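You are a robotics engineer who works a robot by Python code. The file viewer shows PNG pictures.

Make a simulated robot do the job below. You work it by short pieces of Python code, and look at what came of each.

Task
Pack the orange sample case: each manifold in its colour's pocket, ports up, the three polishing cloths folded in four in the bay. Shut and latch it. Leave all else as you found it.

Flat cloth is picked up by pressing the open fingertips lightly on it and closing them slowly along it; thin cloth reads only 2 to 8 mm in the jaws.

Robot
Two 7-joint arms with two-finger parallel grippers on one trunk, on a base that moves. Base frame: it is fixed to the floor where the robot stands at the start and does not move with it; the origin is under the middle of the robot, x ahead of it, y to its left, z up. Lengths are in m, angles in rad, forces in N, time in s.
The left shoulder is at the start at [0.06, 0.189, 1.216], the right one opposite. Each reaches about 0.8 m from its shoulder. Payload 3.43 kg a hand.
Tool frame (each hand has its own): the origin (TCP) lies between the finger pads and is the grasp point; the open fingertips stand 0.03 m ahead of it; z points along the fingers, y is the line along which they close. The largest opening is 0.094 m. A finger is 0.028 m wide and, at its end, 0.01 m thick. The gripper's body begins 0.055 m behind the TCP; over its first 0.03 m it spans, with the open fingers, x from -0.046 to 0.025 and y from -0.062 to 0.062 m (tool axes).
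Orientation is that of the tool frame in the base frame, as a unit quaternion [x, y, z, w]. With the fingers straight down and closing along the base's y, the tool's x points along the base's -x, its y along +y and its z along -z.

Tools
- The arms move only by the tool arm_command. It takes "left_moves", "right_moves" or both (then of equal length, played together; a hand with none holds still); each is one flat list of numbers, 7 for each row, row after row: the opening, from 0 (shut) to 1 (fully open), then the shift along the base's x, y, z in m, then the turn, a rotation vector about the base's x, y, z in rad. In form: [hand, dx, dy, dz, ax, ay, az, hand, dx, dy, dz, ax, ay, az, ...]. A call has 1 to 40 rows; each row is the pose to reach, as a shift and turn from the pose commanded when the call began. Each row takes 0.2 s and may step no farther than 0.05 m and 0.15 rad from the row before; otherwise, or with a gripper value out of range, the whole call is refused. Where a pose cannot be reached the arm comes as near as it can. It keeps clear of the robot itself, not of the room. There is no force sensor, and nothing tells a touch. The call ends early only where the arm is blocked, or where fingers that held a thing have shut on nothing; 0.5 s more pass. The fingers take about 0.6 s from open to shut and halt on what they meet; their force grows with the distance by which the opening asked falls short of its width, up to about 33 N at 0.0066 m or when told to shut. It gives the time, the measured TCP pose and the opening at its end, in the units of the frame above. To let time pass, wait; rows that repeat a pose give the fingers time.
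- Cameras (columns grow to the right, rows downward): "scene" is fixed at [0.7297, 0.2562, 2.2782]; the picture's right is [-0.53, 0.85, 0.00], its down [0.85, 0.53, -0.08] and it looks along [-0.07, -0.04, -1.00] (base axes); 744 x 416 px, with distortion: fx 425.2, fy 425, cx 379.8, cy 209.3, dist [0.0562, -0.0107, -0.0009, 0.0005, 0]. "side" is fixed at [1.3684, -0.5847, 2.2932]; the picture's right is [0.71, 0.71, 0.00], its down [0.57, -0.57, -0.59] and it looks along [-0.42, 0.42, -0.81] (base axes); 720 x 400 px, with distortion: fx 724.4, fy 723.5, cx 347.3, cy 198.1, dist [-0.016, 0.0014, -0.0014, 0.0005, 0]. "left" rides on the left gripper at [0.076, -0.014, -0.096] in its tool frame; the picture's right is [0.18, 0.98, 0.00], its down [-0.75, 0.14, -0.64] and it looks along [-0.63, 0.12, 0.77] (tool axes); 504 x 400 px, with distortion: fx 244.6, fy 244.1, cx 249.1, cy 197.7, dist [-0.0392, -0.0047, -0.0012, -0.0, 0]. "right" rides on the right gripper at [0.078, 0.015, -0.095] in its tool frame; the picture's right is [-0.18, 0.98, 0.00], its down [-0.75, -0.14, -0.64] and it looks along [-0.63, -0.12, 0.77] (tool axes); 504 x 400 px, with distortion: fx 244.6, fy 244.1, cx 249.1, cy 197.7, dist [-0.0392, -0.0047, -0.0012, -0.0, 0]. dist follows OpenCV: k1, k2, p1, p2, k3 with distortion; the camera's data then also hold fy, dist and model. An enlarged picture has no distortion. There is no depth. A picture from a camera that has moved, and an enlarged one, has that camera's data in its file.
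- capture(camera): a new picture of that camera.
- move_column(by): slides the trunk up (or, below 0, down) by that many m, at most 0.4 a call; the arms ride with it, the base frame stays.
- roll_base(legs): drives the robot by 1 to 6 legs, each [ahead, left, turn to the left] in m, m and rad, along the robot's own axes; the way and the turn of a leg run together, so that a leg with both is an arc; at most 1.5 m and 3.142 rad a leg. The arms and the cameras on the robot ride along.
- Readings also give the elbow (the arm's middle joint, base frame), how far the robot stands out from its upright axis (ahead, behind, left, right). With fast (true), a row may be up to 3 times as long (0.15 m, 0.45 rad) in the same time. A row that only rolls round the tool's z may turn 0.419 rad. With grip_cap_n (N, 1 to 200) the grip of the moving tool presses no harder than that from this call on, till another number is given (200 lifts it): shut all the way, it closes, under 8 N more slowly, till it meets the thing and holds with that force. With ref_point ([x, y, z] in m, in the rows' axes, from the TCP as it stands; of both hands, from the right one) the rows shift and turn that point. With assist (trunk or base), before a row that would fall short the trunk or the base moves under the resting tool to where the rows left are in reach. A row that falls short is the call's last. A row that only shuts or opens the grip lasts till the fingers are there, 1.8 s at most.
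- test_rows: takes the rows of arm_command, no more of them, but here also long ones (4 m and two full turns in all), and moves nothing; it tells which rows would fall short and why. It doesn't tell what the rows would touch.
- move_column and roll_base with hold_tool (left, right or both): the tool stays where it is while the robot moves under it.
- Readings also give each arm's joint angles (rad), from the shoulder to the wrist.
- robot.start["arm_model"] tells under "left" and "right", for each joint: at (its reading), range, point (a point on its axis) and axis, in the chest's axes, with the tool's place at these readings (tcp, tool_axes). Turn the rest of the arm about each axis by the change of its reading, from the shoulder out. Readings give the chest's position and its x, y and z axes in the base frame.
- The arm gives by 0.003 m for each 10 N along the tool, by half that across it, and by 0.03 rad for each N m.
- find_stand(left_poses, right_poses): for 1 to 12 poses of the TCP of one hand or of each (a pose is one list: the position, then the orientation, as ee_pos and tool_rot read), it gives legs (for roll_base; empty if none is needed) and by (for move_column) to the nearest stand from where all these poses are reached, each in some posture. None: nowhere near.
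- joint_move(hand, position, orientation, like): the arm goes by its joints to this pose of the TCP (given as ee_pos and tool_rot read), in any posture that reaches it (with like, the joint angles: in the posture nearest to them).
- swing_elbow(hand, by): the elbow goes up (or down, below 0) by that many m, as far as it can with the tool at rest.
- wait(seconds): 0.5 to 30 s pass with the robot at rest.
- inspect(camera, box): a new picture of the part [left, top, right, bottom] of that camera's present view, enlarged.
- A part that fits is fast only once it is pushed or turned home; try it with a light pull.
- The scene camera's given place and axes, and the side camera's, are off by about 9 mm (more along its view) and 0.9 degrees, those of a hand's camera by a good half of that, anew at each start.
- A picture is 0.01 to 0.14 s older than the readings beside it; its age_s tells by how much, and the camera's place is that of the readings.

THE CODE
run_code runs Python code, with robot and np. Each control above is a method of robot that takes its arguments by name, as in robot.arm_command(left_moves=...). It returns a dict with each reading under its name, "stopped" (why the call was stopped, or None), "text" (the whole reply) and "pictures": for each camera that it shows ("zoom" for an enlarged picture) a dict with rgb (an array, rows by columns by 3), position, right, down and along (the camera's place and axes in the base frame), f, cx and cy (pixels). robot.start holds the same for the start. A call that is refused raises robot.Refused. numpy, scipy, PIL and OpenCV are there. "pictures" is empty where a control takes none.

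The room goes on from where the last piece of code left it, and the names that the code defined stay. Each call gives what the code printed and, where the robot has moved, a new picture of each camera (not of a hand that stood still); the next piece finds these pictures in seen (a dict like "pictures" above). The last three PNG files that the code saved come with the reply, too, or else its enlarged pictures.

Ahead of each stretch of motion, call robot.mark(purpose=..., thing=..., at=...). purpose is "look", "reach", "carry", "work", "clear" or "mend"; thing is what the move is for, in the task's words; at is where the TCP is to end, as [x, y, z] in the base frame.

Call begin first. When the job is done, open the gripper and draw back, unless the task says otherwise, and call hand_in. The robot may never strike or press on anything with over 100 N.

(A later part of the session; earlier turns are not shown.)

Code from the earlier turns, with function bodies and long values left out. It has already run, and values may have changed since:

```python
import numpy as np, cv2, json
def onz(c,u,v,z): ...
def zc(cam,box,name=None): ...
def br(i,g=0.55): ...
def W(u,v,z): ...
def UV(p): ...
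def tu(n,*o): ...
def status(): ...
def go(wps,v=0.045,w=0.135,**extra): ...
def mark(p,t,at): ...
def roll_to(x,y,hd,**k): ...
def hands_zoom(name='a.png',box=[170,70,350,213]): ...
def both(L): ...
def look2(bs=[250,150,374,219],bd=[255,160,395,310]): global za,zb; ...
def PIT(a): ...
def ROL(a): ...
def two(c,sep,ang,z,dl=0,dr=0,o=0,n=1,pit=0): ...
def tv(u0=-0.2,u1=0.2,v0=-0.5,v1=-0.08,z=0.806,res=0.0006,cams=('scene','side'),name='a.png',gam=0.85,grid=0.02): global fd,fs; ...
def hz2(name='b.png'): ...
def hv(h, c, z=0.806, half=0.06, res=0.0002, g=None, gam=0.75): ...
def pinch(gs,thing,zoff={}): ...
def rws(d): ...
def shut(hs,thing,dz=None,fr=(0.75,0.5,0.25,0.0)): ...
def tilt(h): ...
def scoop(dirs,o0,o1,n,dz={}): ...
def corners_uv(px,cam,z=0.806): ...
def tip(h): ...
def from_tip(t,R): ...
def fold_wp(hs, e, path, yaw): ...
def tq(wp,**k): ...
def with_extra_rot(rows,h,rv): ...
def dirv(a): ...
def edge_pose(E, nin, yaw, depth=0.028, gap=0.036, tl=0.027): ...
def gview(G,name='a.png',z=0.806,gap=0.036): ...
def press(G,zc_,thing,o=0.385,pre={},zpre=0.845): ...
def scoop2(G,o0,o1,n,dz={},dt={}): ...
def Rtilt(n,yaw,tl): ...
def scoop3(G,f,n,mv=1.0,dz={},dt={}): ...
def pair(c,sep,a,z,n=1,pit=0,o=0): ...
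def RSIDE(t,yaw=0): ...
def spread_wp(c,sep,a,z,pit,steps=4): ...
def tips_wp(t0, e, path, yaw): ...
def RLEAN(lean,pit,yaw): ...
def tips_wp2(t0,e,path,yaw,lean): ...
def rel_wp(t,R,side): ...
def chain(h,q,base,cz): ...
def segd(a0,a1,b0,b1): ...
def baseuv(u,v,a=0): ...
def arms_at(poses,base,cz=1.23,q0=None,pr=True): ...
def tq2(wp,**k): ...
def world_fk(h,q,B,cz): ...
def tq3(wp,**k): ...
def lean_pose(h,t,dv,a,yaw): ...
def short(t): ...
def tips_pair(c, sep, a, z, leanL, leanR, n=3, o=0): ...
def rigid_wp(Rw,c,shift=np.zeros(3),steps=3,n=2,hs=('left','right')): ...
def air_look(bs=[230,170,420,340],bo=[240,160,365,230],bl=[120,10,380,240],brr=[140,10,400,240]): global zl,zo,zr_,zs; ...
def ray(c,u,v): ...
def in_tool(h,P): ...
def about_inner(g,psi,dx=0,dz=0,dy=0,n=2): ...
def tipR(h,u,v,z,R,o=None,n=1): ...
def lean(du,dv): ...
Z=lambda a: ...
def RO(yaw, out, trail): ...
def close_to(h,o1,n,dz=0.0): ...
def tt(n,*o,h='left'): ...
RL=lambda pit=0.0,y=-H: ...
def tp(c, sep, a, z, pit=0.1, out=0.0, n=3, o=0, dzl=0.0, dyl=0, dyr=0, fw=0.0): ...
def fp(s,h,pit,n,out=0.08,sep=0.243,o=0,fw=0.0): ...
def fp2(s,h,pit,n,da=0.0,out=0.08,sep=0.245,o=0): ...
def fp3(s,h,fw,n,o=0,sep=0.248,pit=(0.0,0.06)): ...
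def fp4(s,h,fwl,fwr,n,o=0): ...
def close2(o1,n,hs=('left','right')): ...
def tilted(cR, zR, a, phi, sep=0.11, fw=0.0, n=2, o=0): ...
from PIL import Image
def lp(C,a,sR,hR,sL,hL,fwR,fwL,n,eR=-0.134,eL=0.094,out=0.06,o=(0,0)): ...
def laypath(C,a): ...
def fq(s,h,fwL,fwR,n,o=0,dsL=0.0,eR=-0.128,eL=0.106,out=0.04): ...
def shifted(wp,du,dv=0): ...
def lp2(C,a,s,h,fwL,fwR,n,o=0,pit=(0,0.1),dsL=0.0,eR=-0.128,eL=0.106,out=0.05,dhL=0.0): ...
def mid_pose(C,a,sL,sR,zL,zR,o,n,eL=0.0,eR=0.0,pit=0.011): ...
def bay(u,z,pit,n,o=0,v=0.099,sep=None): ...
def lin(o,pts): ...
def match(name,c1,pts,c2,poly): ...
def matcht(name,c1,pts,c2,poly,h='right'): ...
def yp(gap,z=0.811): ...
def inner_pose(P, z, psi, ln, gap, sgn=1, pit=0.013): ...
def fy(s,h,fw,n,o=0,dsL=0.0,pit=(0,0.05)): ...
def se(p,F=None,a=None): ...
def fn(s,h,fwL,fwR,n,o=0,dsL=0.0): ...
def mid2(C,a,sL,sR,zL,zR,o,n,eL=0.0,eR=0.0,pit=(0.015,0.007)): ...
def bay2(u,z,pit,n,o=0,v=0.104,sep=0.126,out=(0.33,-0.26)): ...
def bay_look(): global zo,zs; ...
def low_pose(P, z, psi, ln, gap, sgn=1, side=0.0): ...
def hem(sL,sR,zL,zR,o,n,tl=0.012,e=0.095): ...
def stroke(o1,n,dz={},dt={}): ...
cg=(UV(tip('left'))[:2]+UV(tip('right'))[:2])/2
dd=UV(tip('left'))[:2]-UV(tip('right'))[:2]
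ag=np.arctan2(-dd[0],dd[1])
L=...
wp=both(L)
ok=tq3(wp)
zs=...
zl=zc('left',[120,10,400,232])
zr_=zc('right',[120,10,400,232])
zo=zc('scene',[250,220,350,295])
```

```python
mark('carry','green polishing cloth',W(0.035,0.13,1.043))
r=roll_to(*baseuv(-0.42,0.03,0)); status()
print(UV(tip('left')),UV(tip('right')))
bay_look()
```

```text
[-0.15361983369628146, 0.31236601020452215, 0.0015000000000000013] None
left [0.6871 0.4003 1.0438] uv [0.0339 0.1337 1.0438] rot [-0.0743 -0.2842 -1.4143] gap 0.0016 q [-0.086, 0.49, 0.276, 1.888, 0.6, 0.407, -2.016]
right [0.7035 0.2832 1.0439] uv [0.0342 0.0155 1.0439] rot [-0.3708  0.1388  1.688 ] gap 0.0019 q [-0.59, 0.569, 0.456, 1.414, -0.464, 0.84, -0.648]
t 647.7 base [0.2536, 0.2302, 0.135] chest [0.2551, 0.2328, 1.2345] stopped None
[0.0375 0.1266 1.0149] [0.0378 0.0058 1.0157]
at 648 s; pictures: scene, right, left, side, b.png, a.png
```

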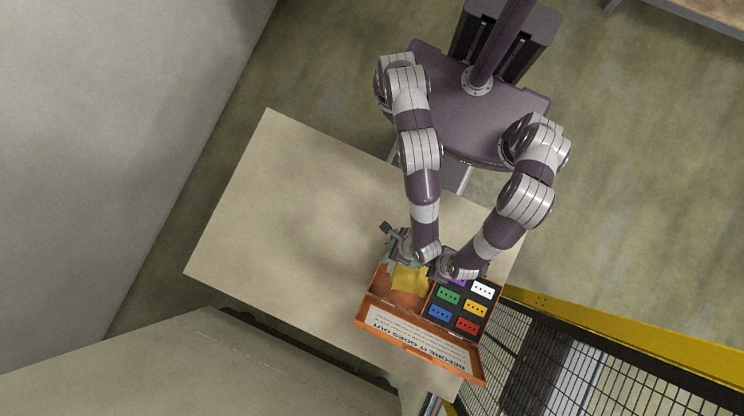

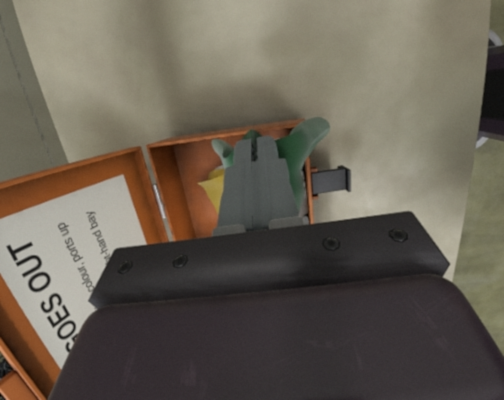

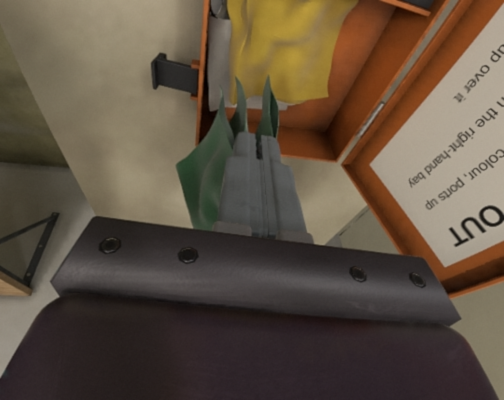

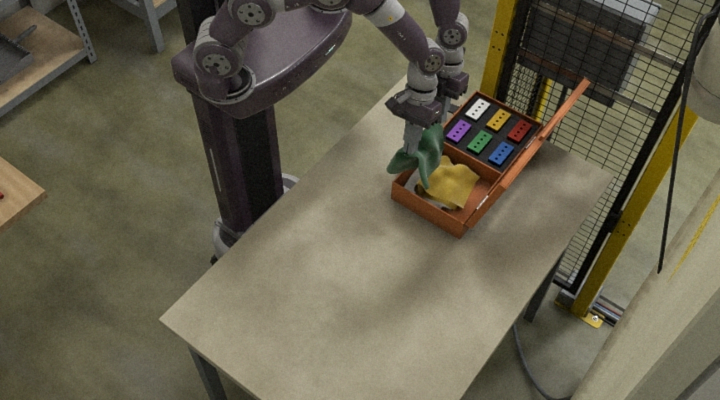

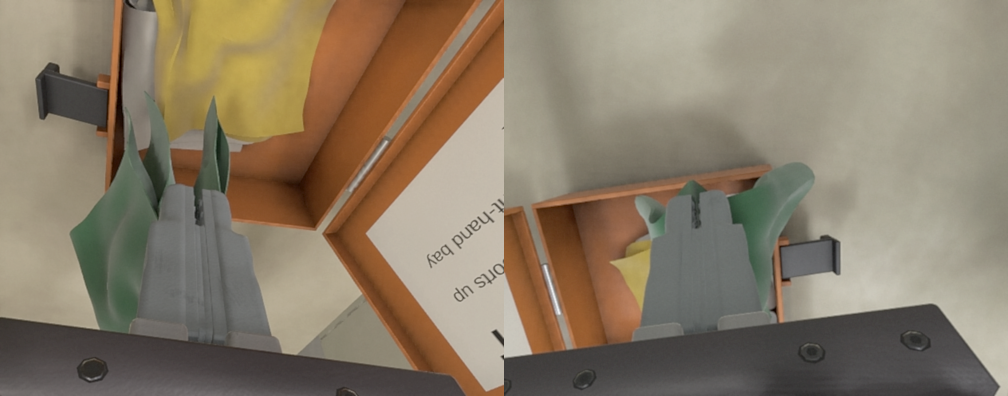

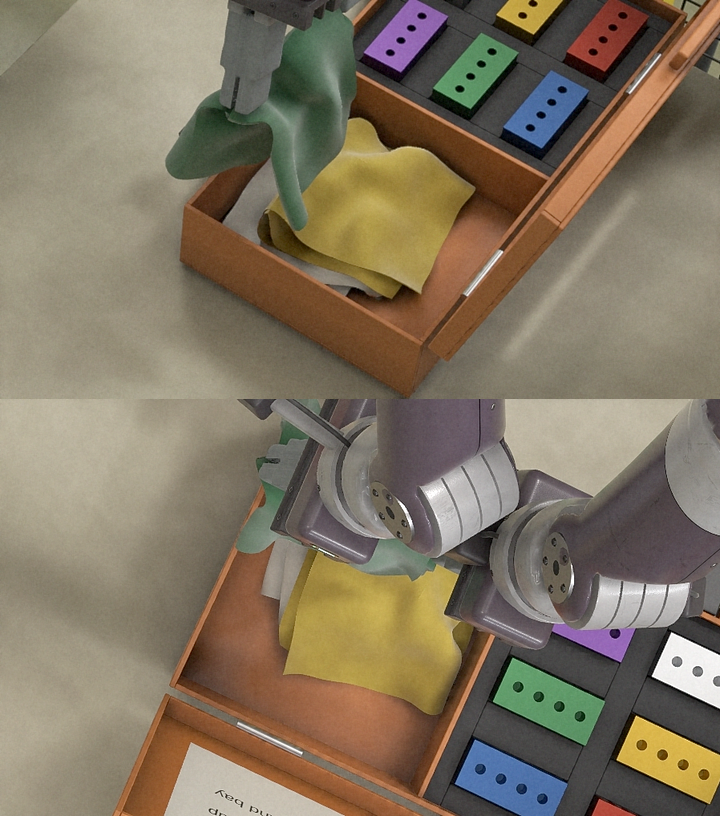

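```python
def bay3(u,z,pit,n,o=0,v=0.102,sep=0.124,out=(-0.24,0.33)): return tp((u,v),sep,0.0,z,pit,out=out,n=n,o=o)
L=[bay3(0.125,1.008,(0.2,0.27),3),bay3(0.16,0.972,(0.26,0.38),3),bay3(0.183,0.953,(0.3,0.46),2)]
wp=both(L); ok=tq3(wp); print(ok)
L2=L+[bay3(0.15,0.917,(0.28,0.42),3),bay3(0.105,0.885,(0.25,0.33),3),bay3(0.07,0.861,(0.2,0.22),3),bay3(0.055,0.847,(0.15,0.15),2)]
print(tq3(both(L2)))
if ok[0]:
    mark('carry','green polishing cloth',wp['left'][-1][0]); r=go(wp); status()
    bay_look()
```

```text
(True, 'every row is in reach', 8)
(True, 'every row is in reach', 19)
left [0.8213 0.4554 0.9798] uv [0.1744 0.17   0.9798] rot [ 0.0701 -0.4053 -1.4085] gap 0.0016 q [0.01, 0.899, 0.229, 1.386, 0.639, 0.401, -2.135]
right [0.8342 0.337  0.9793] uv [0.171  0.051  0.9793] rot [-0.6164 -0.149   1.6637] gap 0.0019 q [-0.567, 1.011, 0.375, 0.939, -0.805, 0.752, -0.429]
t 652.2 base [0.2535, 0.2302, 0.135] chest [0.257, 0.2326, 1.2345] stopped None
at 653 s; pictures: scene, right, left, side, b.png, a.png
```

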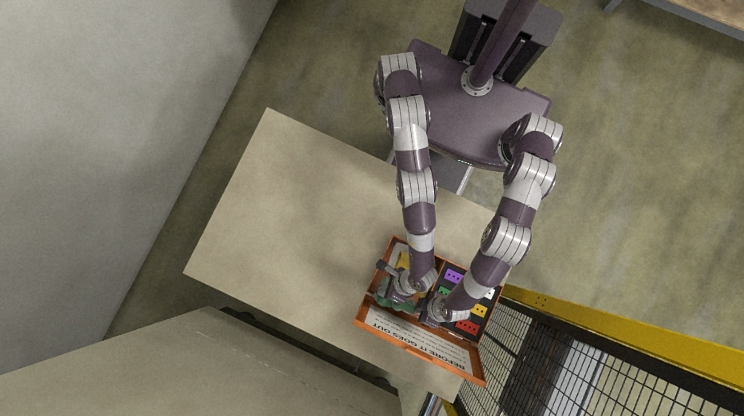

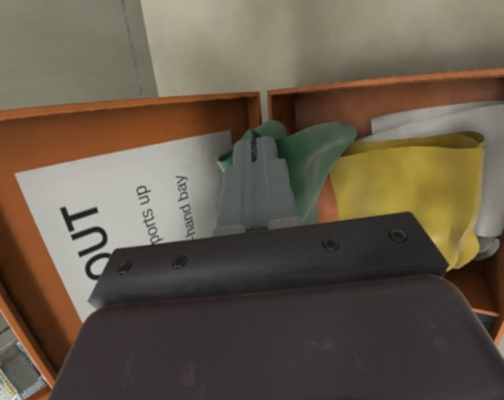

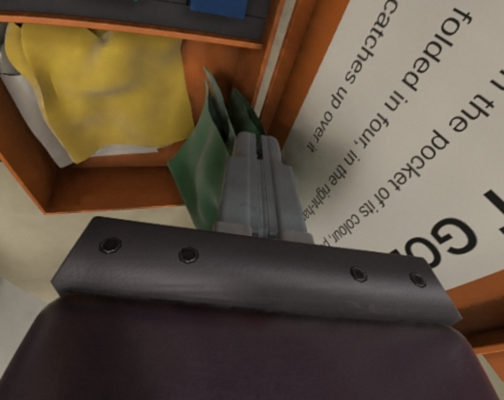

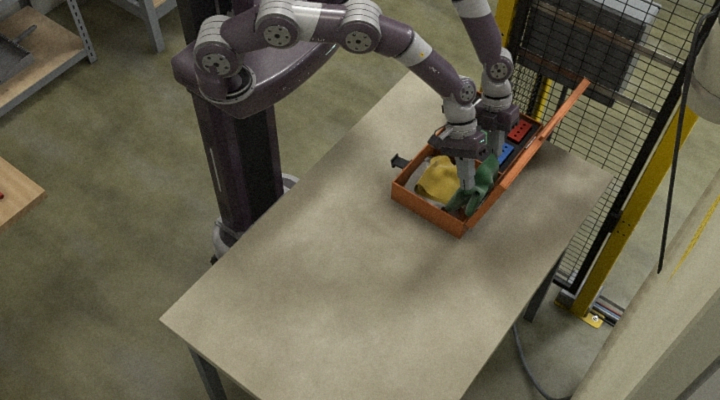

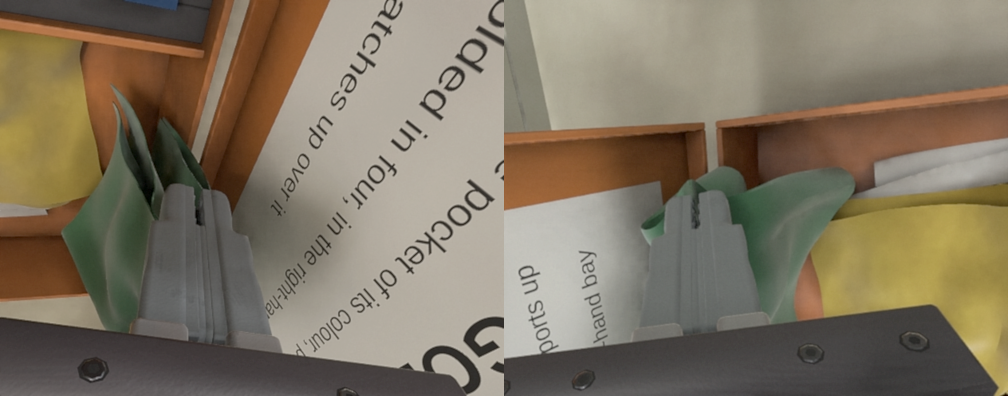

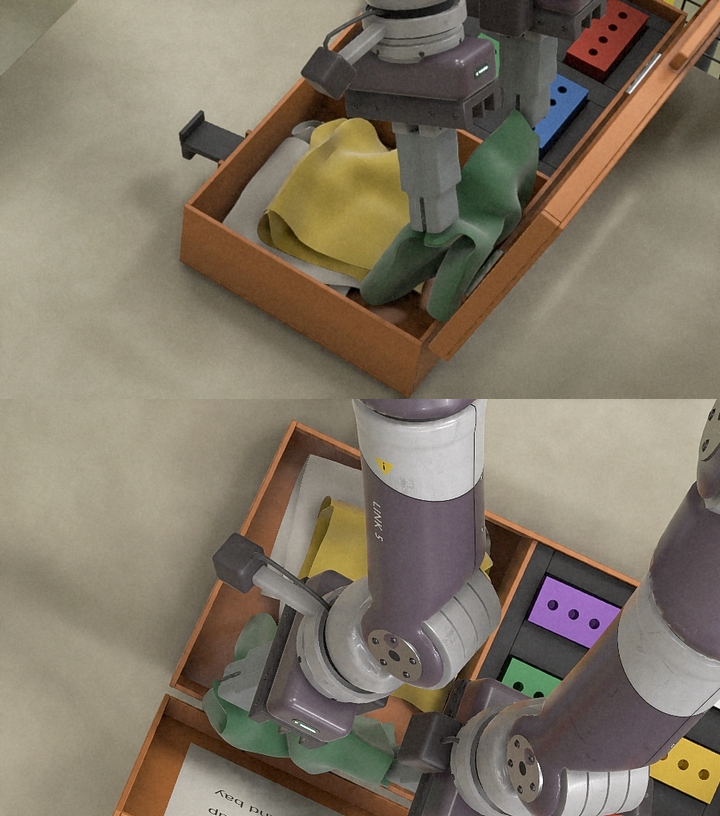

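```python
zl=zc('left',[130,20,450,270]); zr_=zc('right',[130,20,450,270])
p=tu('near',(zs,368,300),(zr_,852-504,180),(zo,262,617-399)); p=tu('near2',(zr_,852-504,180),(zl,63,233)); p=tu('far',(zs,440,318),(zr_,738-504,172))
for px in ((112,84),(116,108),(160,118)):
    print(px,[np.round(UV(onz(zl,*px,z)),3) for z in (0.835,0.85)])
```

```text
near [0.1405 0.0403 0.826 ] [0.0018, 0.0005, 0.0016]
near2 [0.1379 0.0379 0.8408] [0.001, 0.001]
far [0.2034 0.029  0.8687] [0.0022, 0.0022]
(112, 84) [array([0.167, 0.156, 0.835]), array([0.164, 0.164, 0.85 ])]
(116, 108) [array([0.171, 0.142, 0.835]), array([0.168, 0.151, 0.85 ])]
(160, 118) [array([0.199, 0.138, 0.835]), array([0.194, 0.147, 0.85 ])]
at 653 s; pictures: 2154_zoom.png, 2155_zoom.png
```

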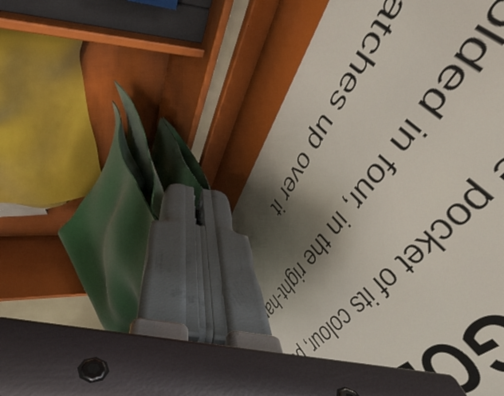

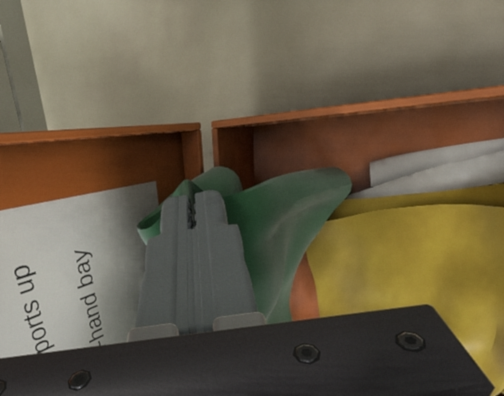

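```python
L=[bay3(0.176,0.941,(0.3,0.48),2),bay3(0.145,0.934,(0.3,0.48),2),bay3(0.112,0.918,(0.28,0.44),3)]
wp=both(L); ok=tq3(wp); print(ok)
if ok[0]:
    mark('carry','green polishing cloth',wp['left'][-1][0]); r=go(wp); status()
    bay_look()
```

```text
(True, 'every row is in reach', 7)
left [0.7511 0.4467 0.9462] uv [0.1036 0.171  0.9462] rot [ 0.0614 -0.4058 -1.4215] gap 0.0016 q [0.017, 0.665, 0.618, 1.44, 1.103, 0.274, -2.641]
right [0.764  0.3262 0.9441] uv [0.1    0.0498 0.9441] rot [-0.6131 -0.1373  1.6587] gap 0.0019 q [-0.648, 0.857, 0.59, 1.101, -0.97, 0.658, -0.12]
t 655.3 base [0.2535, 0.2302, 0.135] chest [0.2559, 0.2325, 1.2344] stopped None
at 655 s; pictures: scene, right, left, side, b.png, a.png
```

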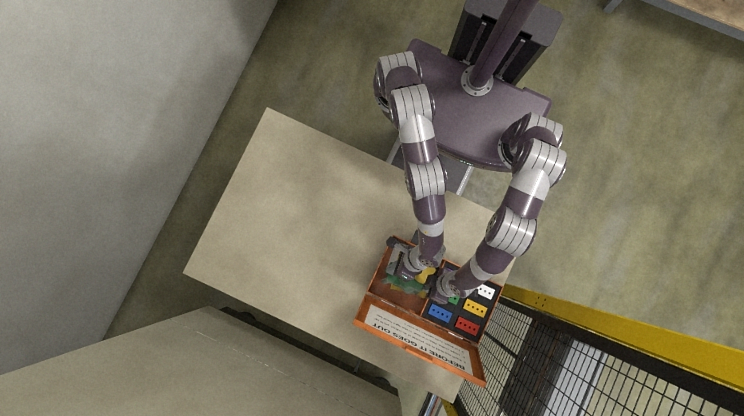

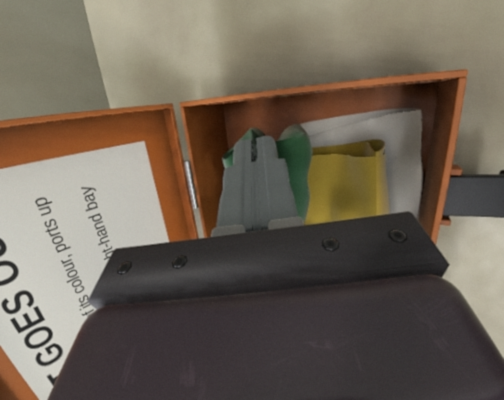

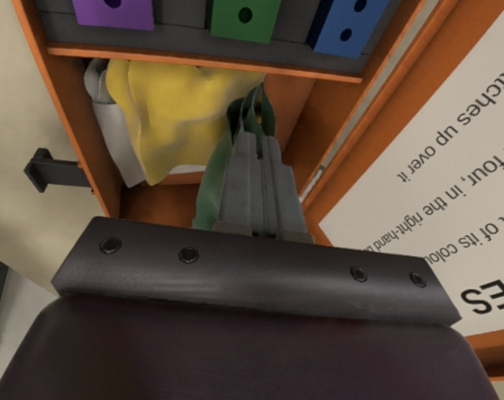

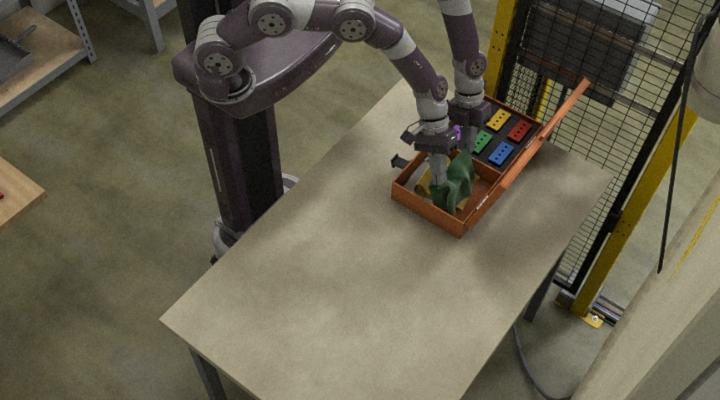

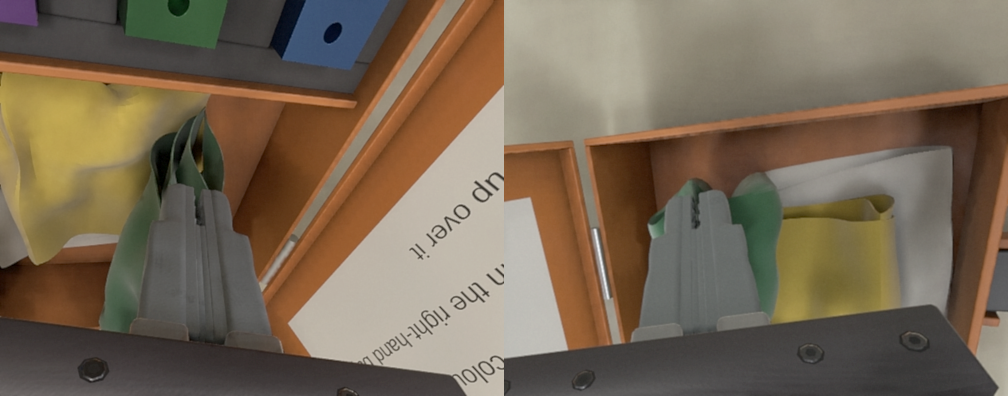

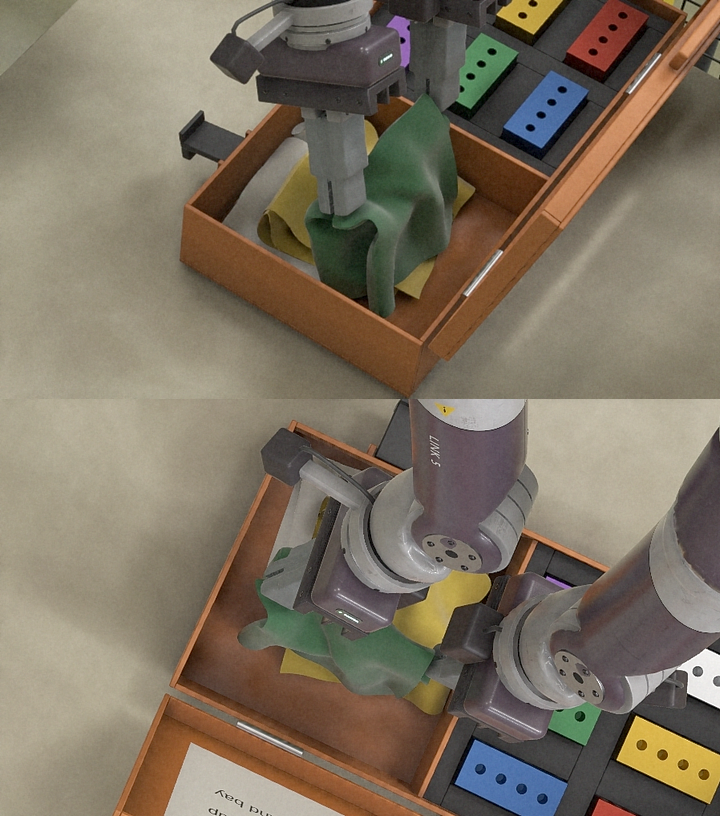

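```python
zl=zc('left',[130,20,450,270]); zr_=zc('right',[130,20,450,270])
print('near',UV(onz(zr_,760-504,178,0.818)),'far',UV(onz(zr_,698-504,181,0.825)),UV(onz(zs,380,317,0.825)))
print('margin',UV(onz(zl,203,108,0.83)),UV(onz(zl,190,118,0.83)))
print('yellow near-right',UV(onz(zr_,888-504,200,0.825)))
L=[bay3(0.083,0.895,(0.26,0.38),2),bay3(0.06,0.872,(0.22,0.3),3),bay3(0.046,0.855,(0.17,0.2),2)]
wp=both(L); print(tq3(wp))
print(robot.start['arm_model']['left'])
```

```text
near [0.1208 0.0319 0.818 ] far [0.163  0.0311 0.825 ] [0.1572 0.0343 0.825 ]
margin [0.1419 0.1634 0.83  ] [0.1357 0.1568 0.83  ]
yellow near-right [0.0456 0.0462 0.825 ]
(True, 'every row is in reach', 7)
{'at': [0.36408, 0.61645, 0.32934, 1.54584, 0.00349, 0.64385, -0.37367], 'range': [[-2.25147, 2.25147], [-0.31416, 2.70526], [-0.45379, 1.65806], [0.03491, 2.56563], [-2.86234, 2.86234], [-2.00713, 0.95993], [-3.00197, 3.00197]], 'point': [[0.0582, 0.1879, -0.0993], [0.0581, 0.1878, 0.0007], [0.1436, 0.2204, 0.1304], [0.2828, 0.2734, 0.1954], [0.3576, 0.3019, 0.1476], [0.4619, 0.3417, 0.0014], [0.4624, 0.3418, -0.0686]], 'axis': [[-0.0016, -0.0008, 1.0], [-0.356, 0.9345, 0.0002], [-0.356, 0.9345, 0.0002], [-0.356, 0.9345, 0.0002], [-0.5668, -0.2161, 0.795], [-0.3587, 0.9335, -0.002], [-0.0081, -0.001, 1.0]], 'slides': [False, False, False, False, False, False, False], 'tcp': [0.4635, 0.3419, -0.2036], 'tool_axes': [[-0.9999, 0.0069, -0.0081], [0.0069, 1.0, 0.0011], [0.0081, 0.001, -1.0]]}
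at 655 s; pictures: scene, side, 2163_zoom.png, 2164_zoom.png
```

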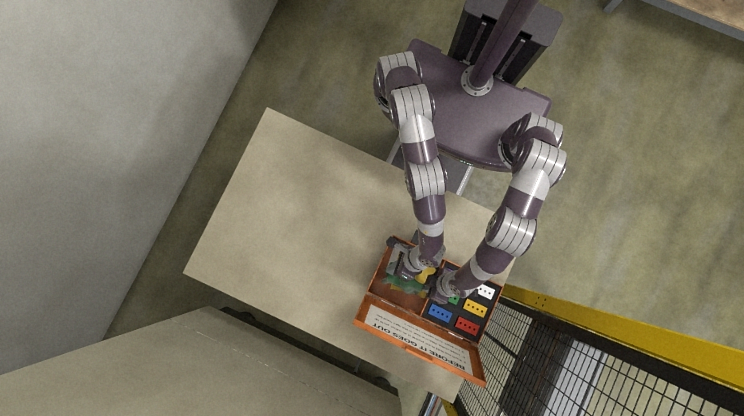

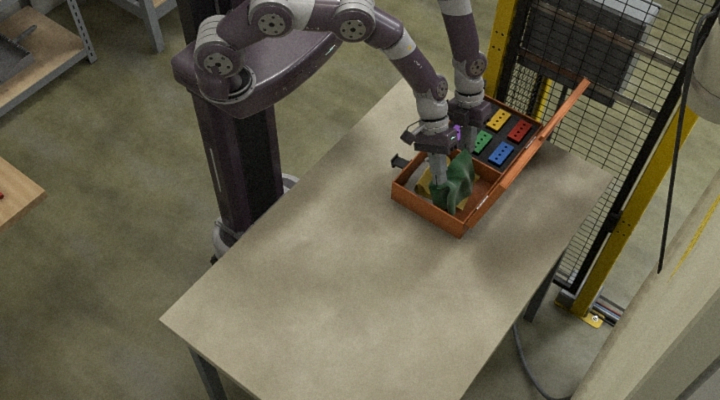

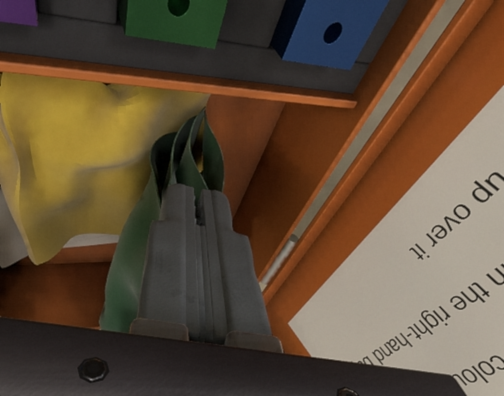

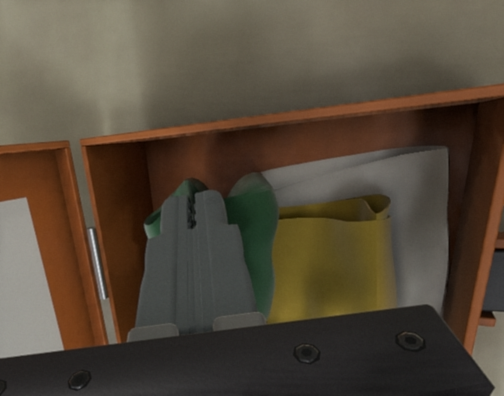

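```python
L=[bay3(0.08,0.899,(0.26,0.4),2),bay3(0.055,0.877,(0.22,0.32),3),bay3(0.044,0.857,(0.15,0.2),2)]
wp=both(L); ok=tq3(wp); print(ok)
if ok[0]:
    mark('carry','green polishing cloth',wp['left'][-1][0]); r=go(wp); status(); print(UV(tip('left')),UV(tip('right')))
    bay_look()
```

```text
(True, 'every row is in reach', 7)
left [0.6871 0.4372 0.8861] uv [0.0389 0.1703 0.8861] rot [-0.0482 -0.3021 -1.4205] gap 0.0016 q [0.014, 0.656, 0.859, 1.349, 1.082, 0.269, -2.627]
right [0.7024 0.3175 0.8849] uv [0.0378 0.0496 0.8849] rot [-0.4278  0.0728  1.6817] gap 0.0019 q [-0.668, 0.99, 0.51, 1.152, -0.667, 0.644, -0.335]
t 657.2 base [0.2535, 0.2302, 0.135] chest [0.2557, 0.2326, 1.2345] stopped None
[0.0434 0.1632 0.8573] [0.0436 0.04   0.8571]
at 658 s; pictures: scene, right, left, side, b.png, a.png
```

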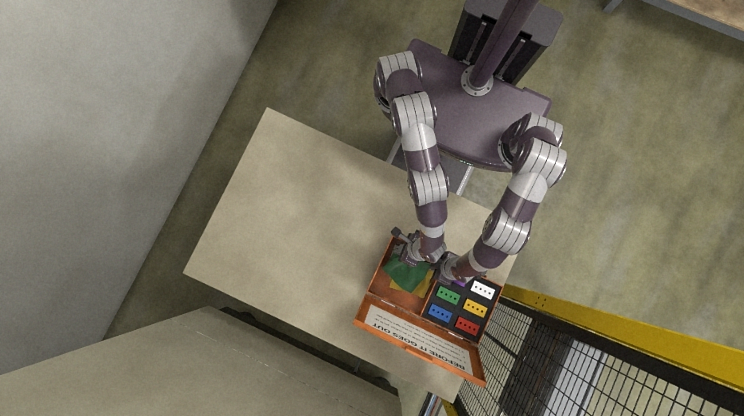

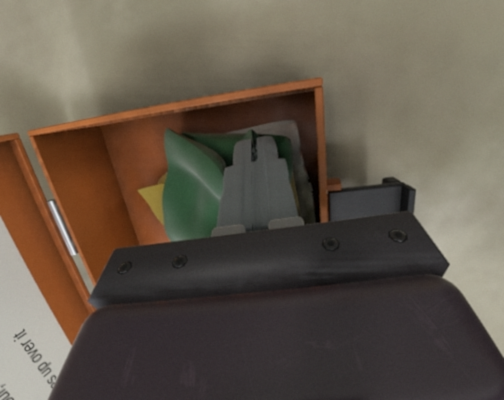

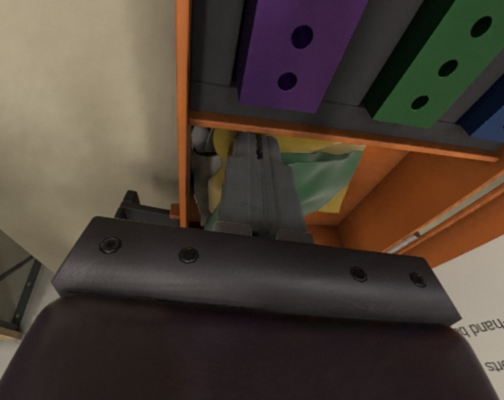

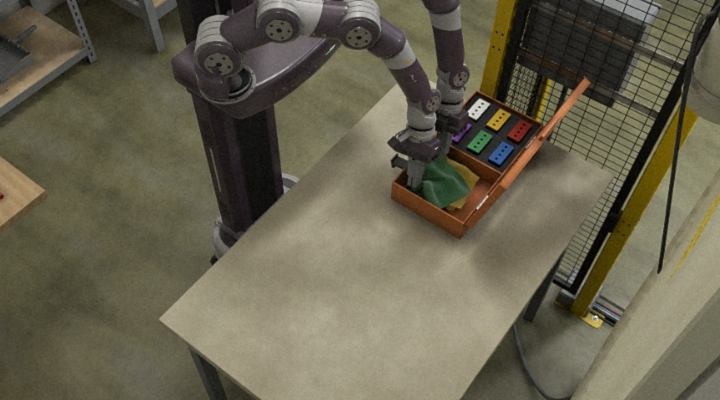

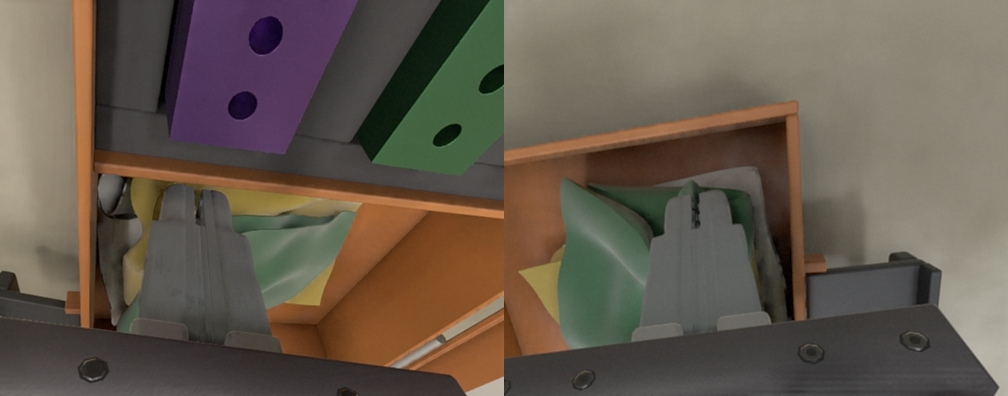

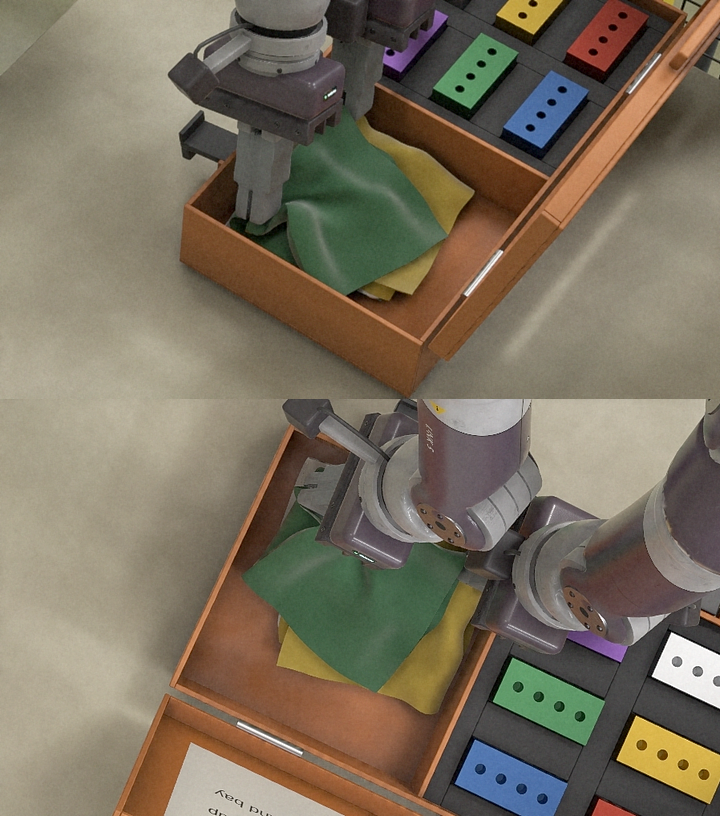

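```python
tv(-0.02,0.23,-0.02,0.22,z=0.84,res=0.0004,name='a.png')
zl=zc('left',[170,90,400,272]); zr_=zc('right',[140,90,340,248]); Image.fromarray(br(np.hstack([zl['rgb'],zr_['rgb']]),0.6)).save('b.png')
```

```text
at 658 s; pictures: a.png, b.png
```

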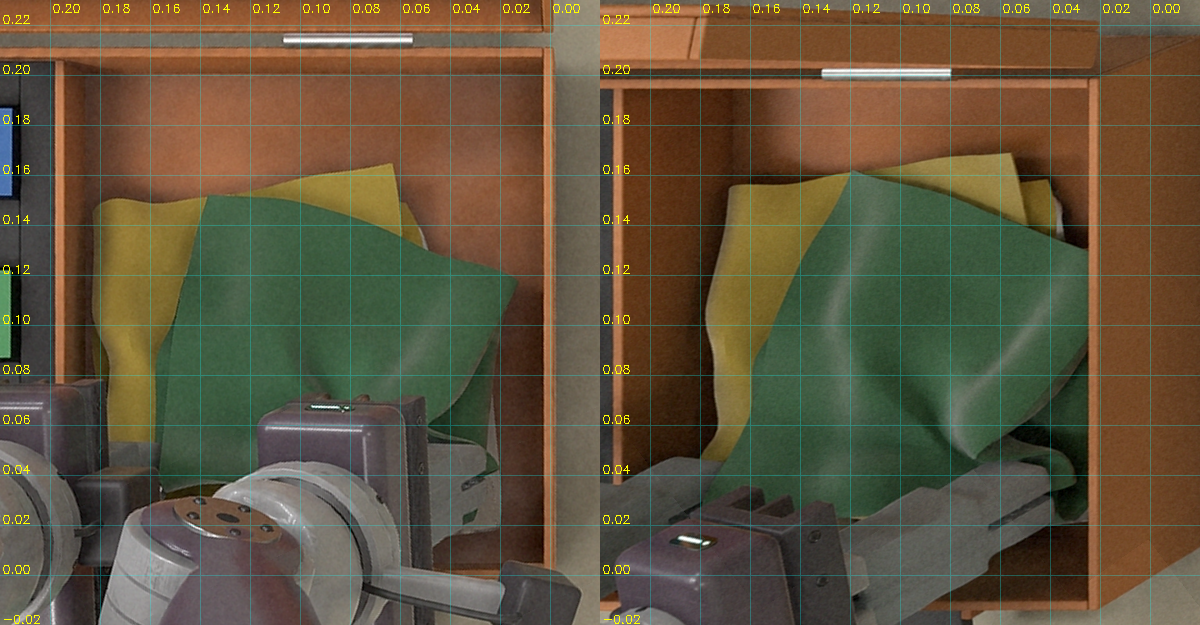

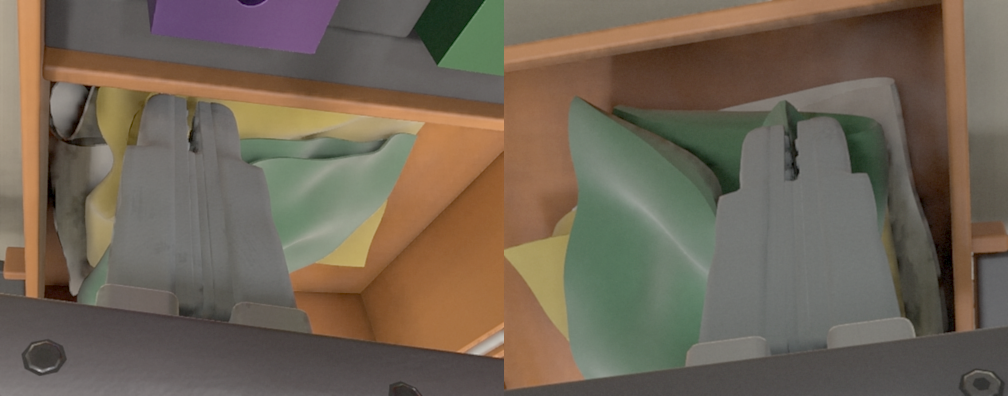

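```python
L=[bay3(0.038,0.85,(0.07,0.09),2,out=(-0.2,0.22)),bay3(0.041,0.849,(0.02,0.02),3,o=0.2,out=(-0.18,0.18)),bay3(0.042,0.876,(0.02,0.02),2,o=0.21,out=(-0.16,0.16)),bay3(0.03,0.96,(0.08,0.08),3,o=0.25,out=(-0.02,0.05),sep=0.15,v=0.105)]
wp=both(L); ok=tq3(wp); print(ok)
if ok[0]:
    mark('clear','green polishing cloth',wp['left'][-1][0]); r=go(wp); status(); print(UV(tip('left')),UV(tip('right')))
    bay_look()
```

```text
(True, 'every row is in reach', 10)
left [0.6755 0.4478 0.9898] uv [0.0289 0.1823 0.9898] rot [ 0.0524 -0.0699 -1.4397] gap 0.0244 q [-0.073, 0.6, 0.321, 1.841, 0.04, 0.297, -1.538]
right [0.6942 0.2954 0.9881] uv [0.0267 0.0288 0.9881] rot [-0.102  -0.0204  1.7041] gap 0.0217 q [-0.508, 0.623, 0.471, 1.496, -0.171, 0.518, -0.916]
t 660.4 base [0.2536, 0.2303, 0.135] chest [0.2561, 0.2323, 1.2344] stopped None
[0.0312 0.1818 0.9599] [0.0289 0.0271 0.9582]
at 660 s; pictures: scene, right, left, side, b.png, a.png
```

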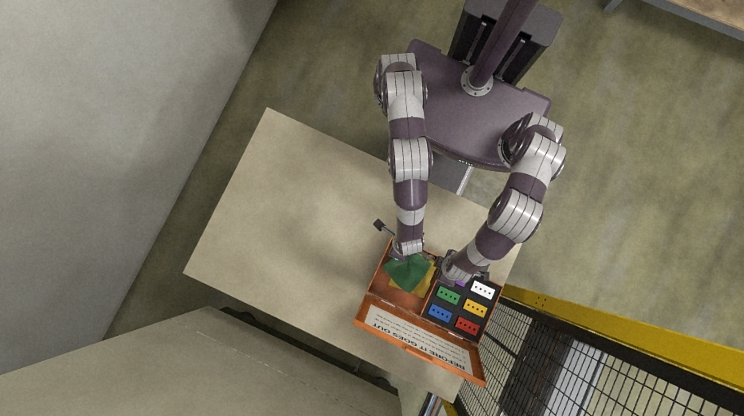

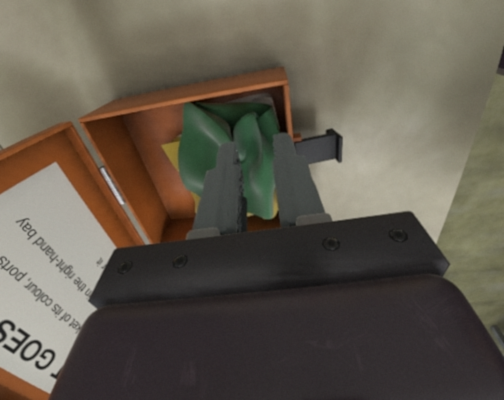

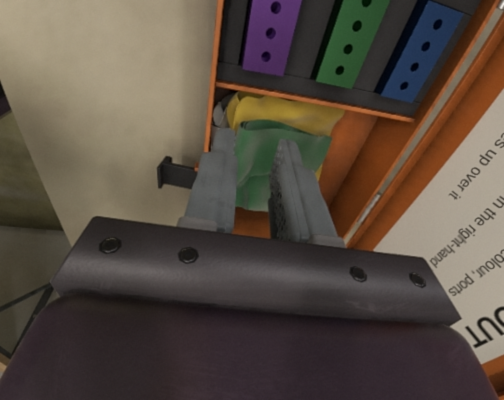

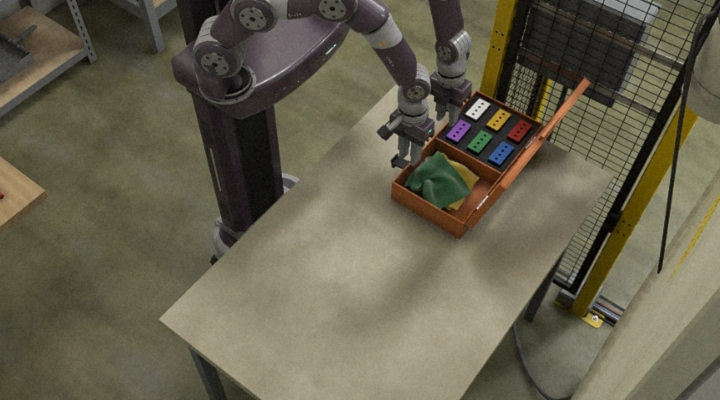

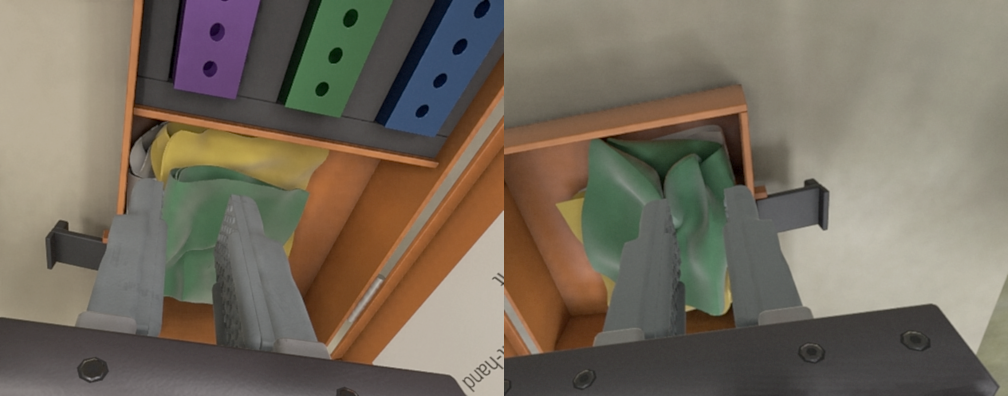

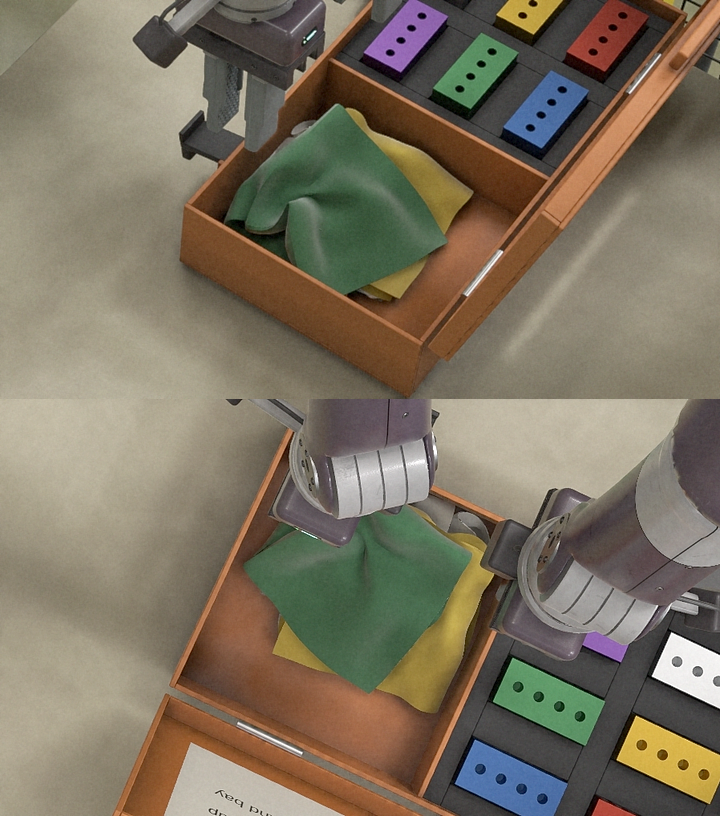

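```python
zr_=zc('right',[170,80,310,230]); zs=zc('side',[400,145,480,215]); zl=zc('left',[200,80,350,225])
Image.fromarray(br(np.hstack([zl['rgb'],zr_['rgb']]),0.6)).resize((1512,594)).save('b.png'); Image.fromarray(br(zs['rgb'],0.65)).resize((1440,798)).save('a.png')
tv(-0.02,0.23,-0.02,0.22,z=0.845,res=0.0004,name='c.png')
```

```text
at 660 s; pictures: b.png, a.png, c.png
```

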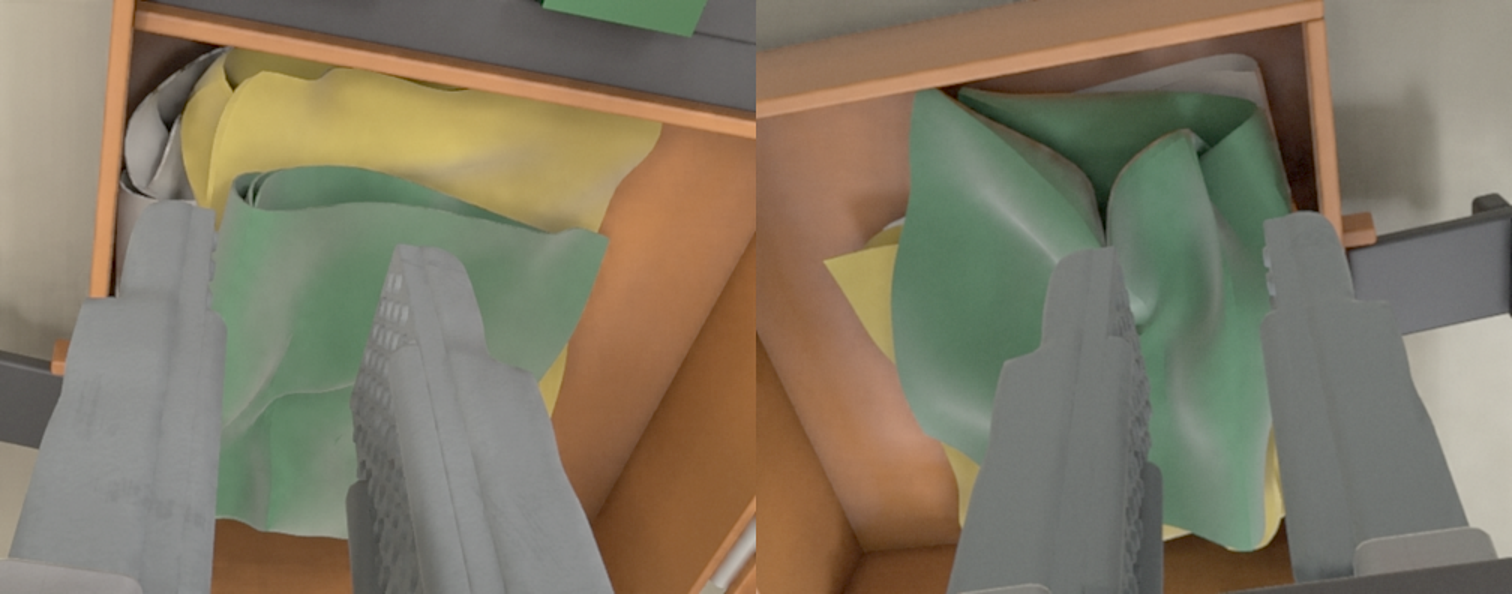

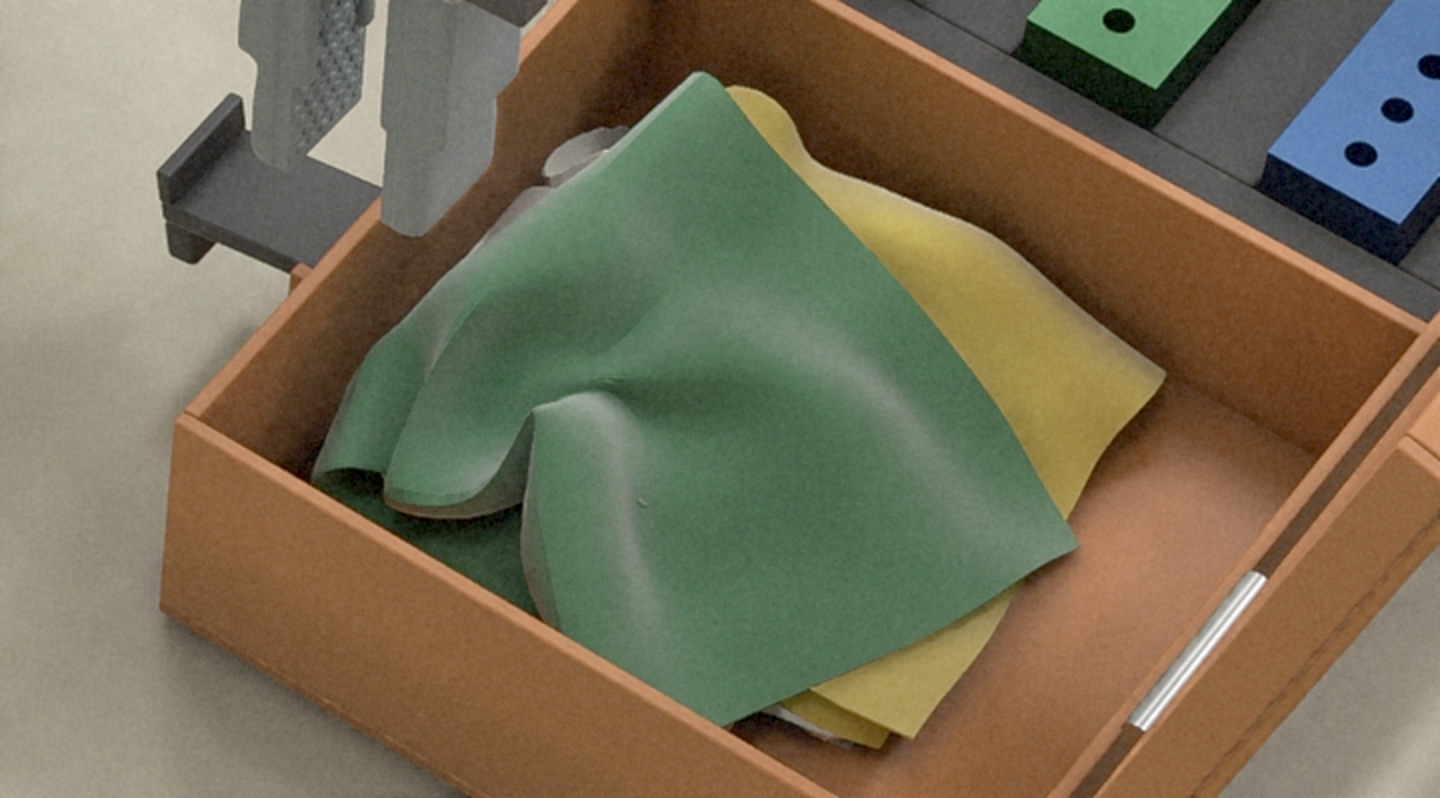

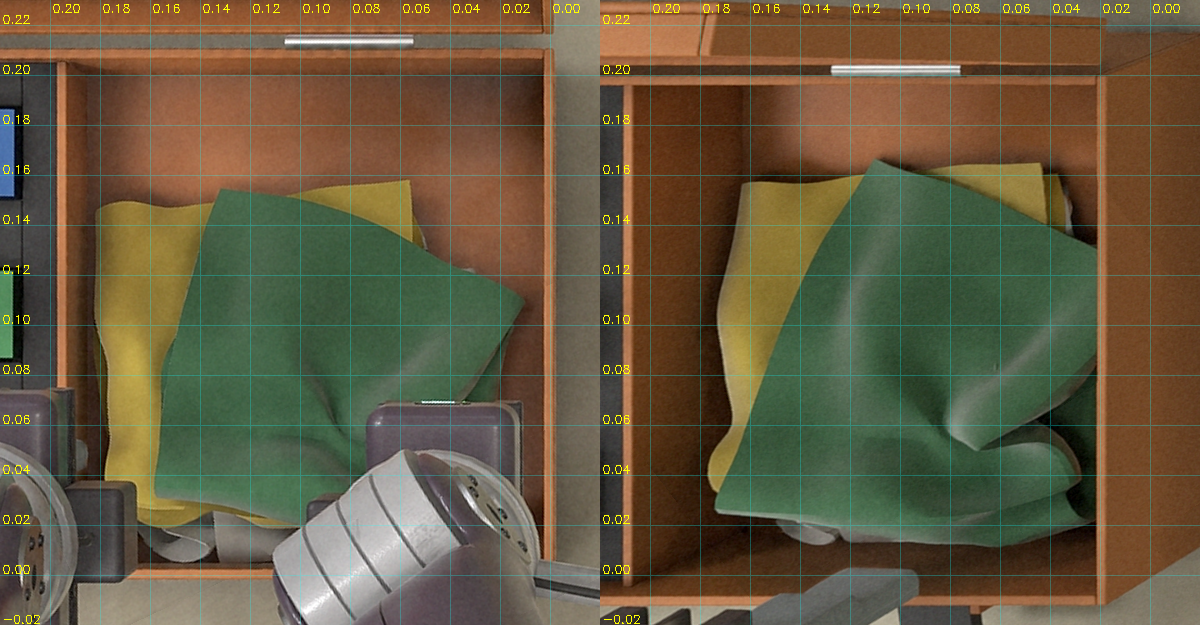

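```python
p=tu('vertex',(zs,395/2,497/2),(zr_,(1190-756)/1.5,130/1.5))
p=tu('ridge left end',(zs,703/2,74/2),(zl,245/1.5,205/1.5))
z1=zc('side',[500,70,610,190]); z2=zc('scene',[390,325,460,375]); z3=zc('side',[385,145,420,175]); z4=zc('side',[435,92,470,122])
Image.fromarray(br(np.vstack([z1['rgb'],z2['rgb'][:,:720]]),0.7)).save('a.png')
Image.fromarray(br(np.vstack([z3['rgb'],z4['rgb']]),0.6)).save('b.png')
```

```text
vertex [0.0403 0.0286 0.8473] [0.0001, 0.0001]
ridge left end [0.0348 0.1561 0.8674] [0.0007, 0.0007]
at 660 s; pictures: a.png, b.png
```

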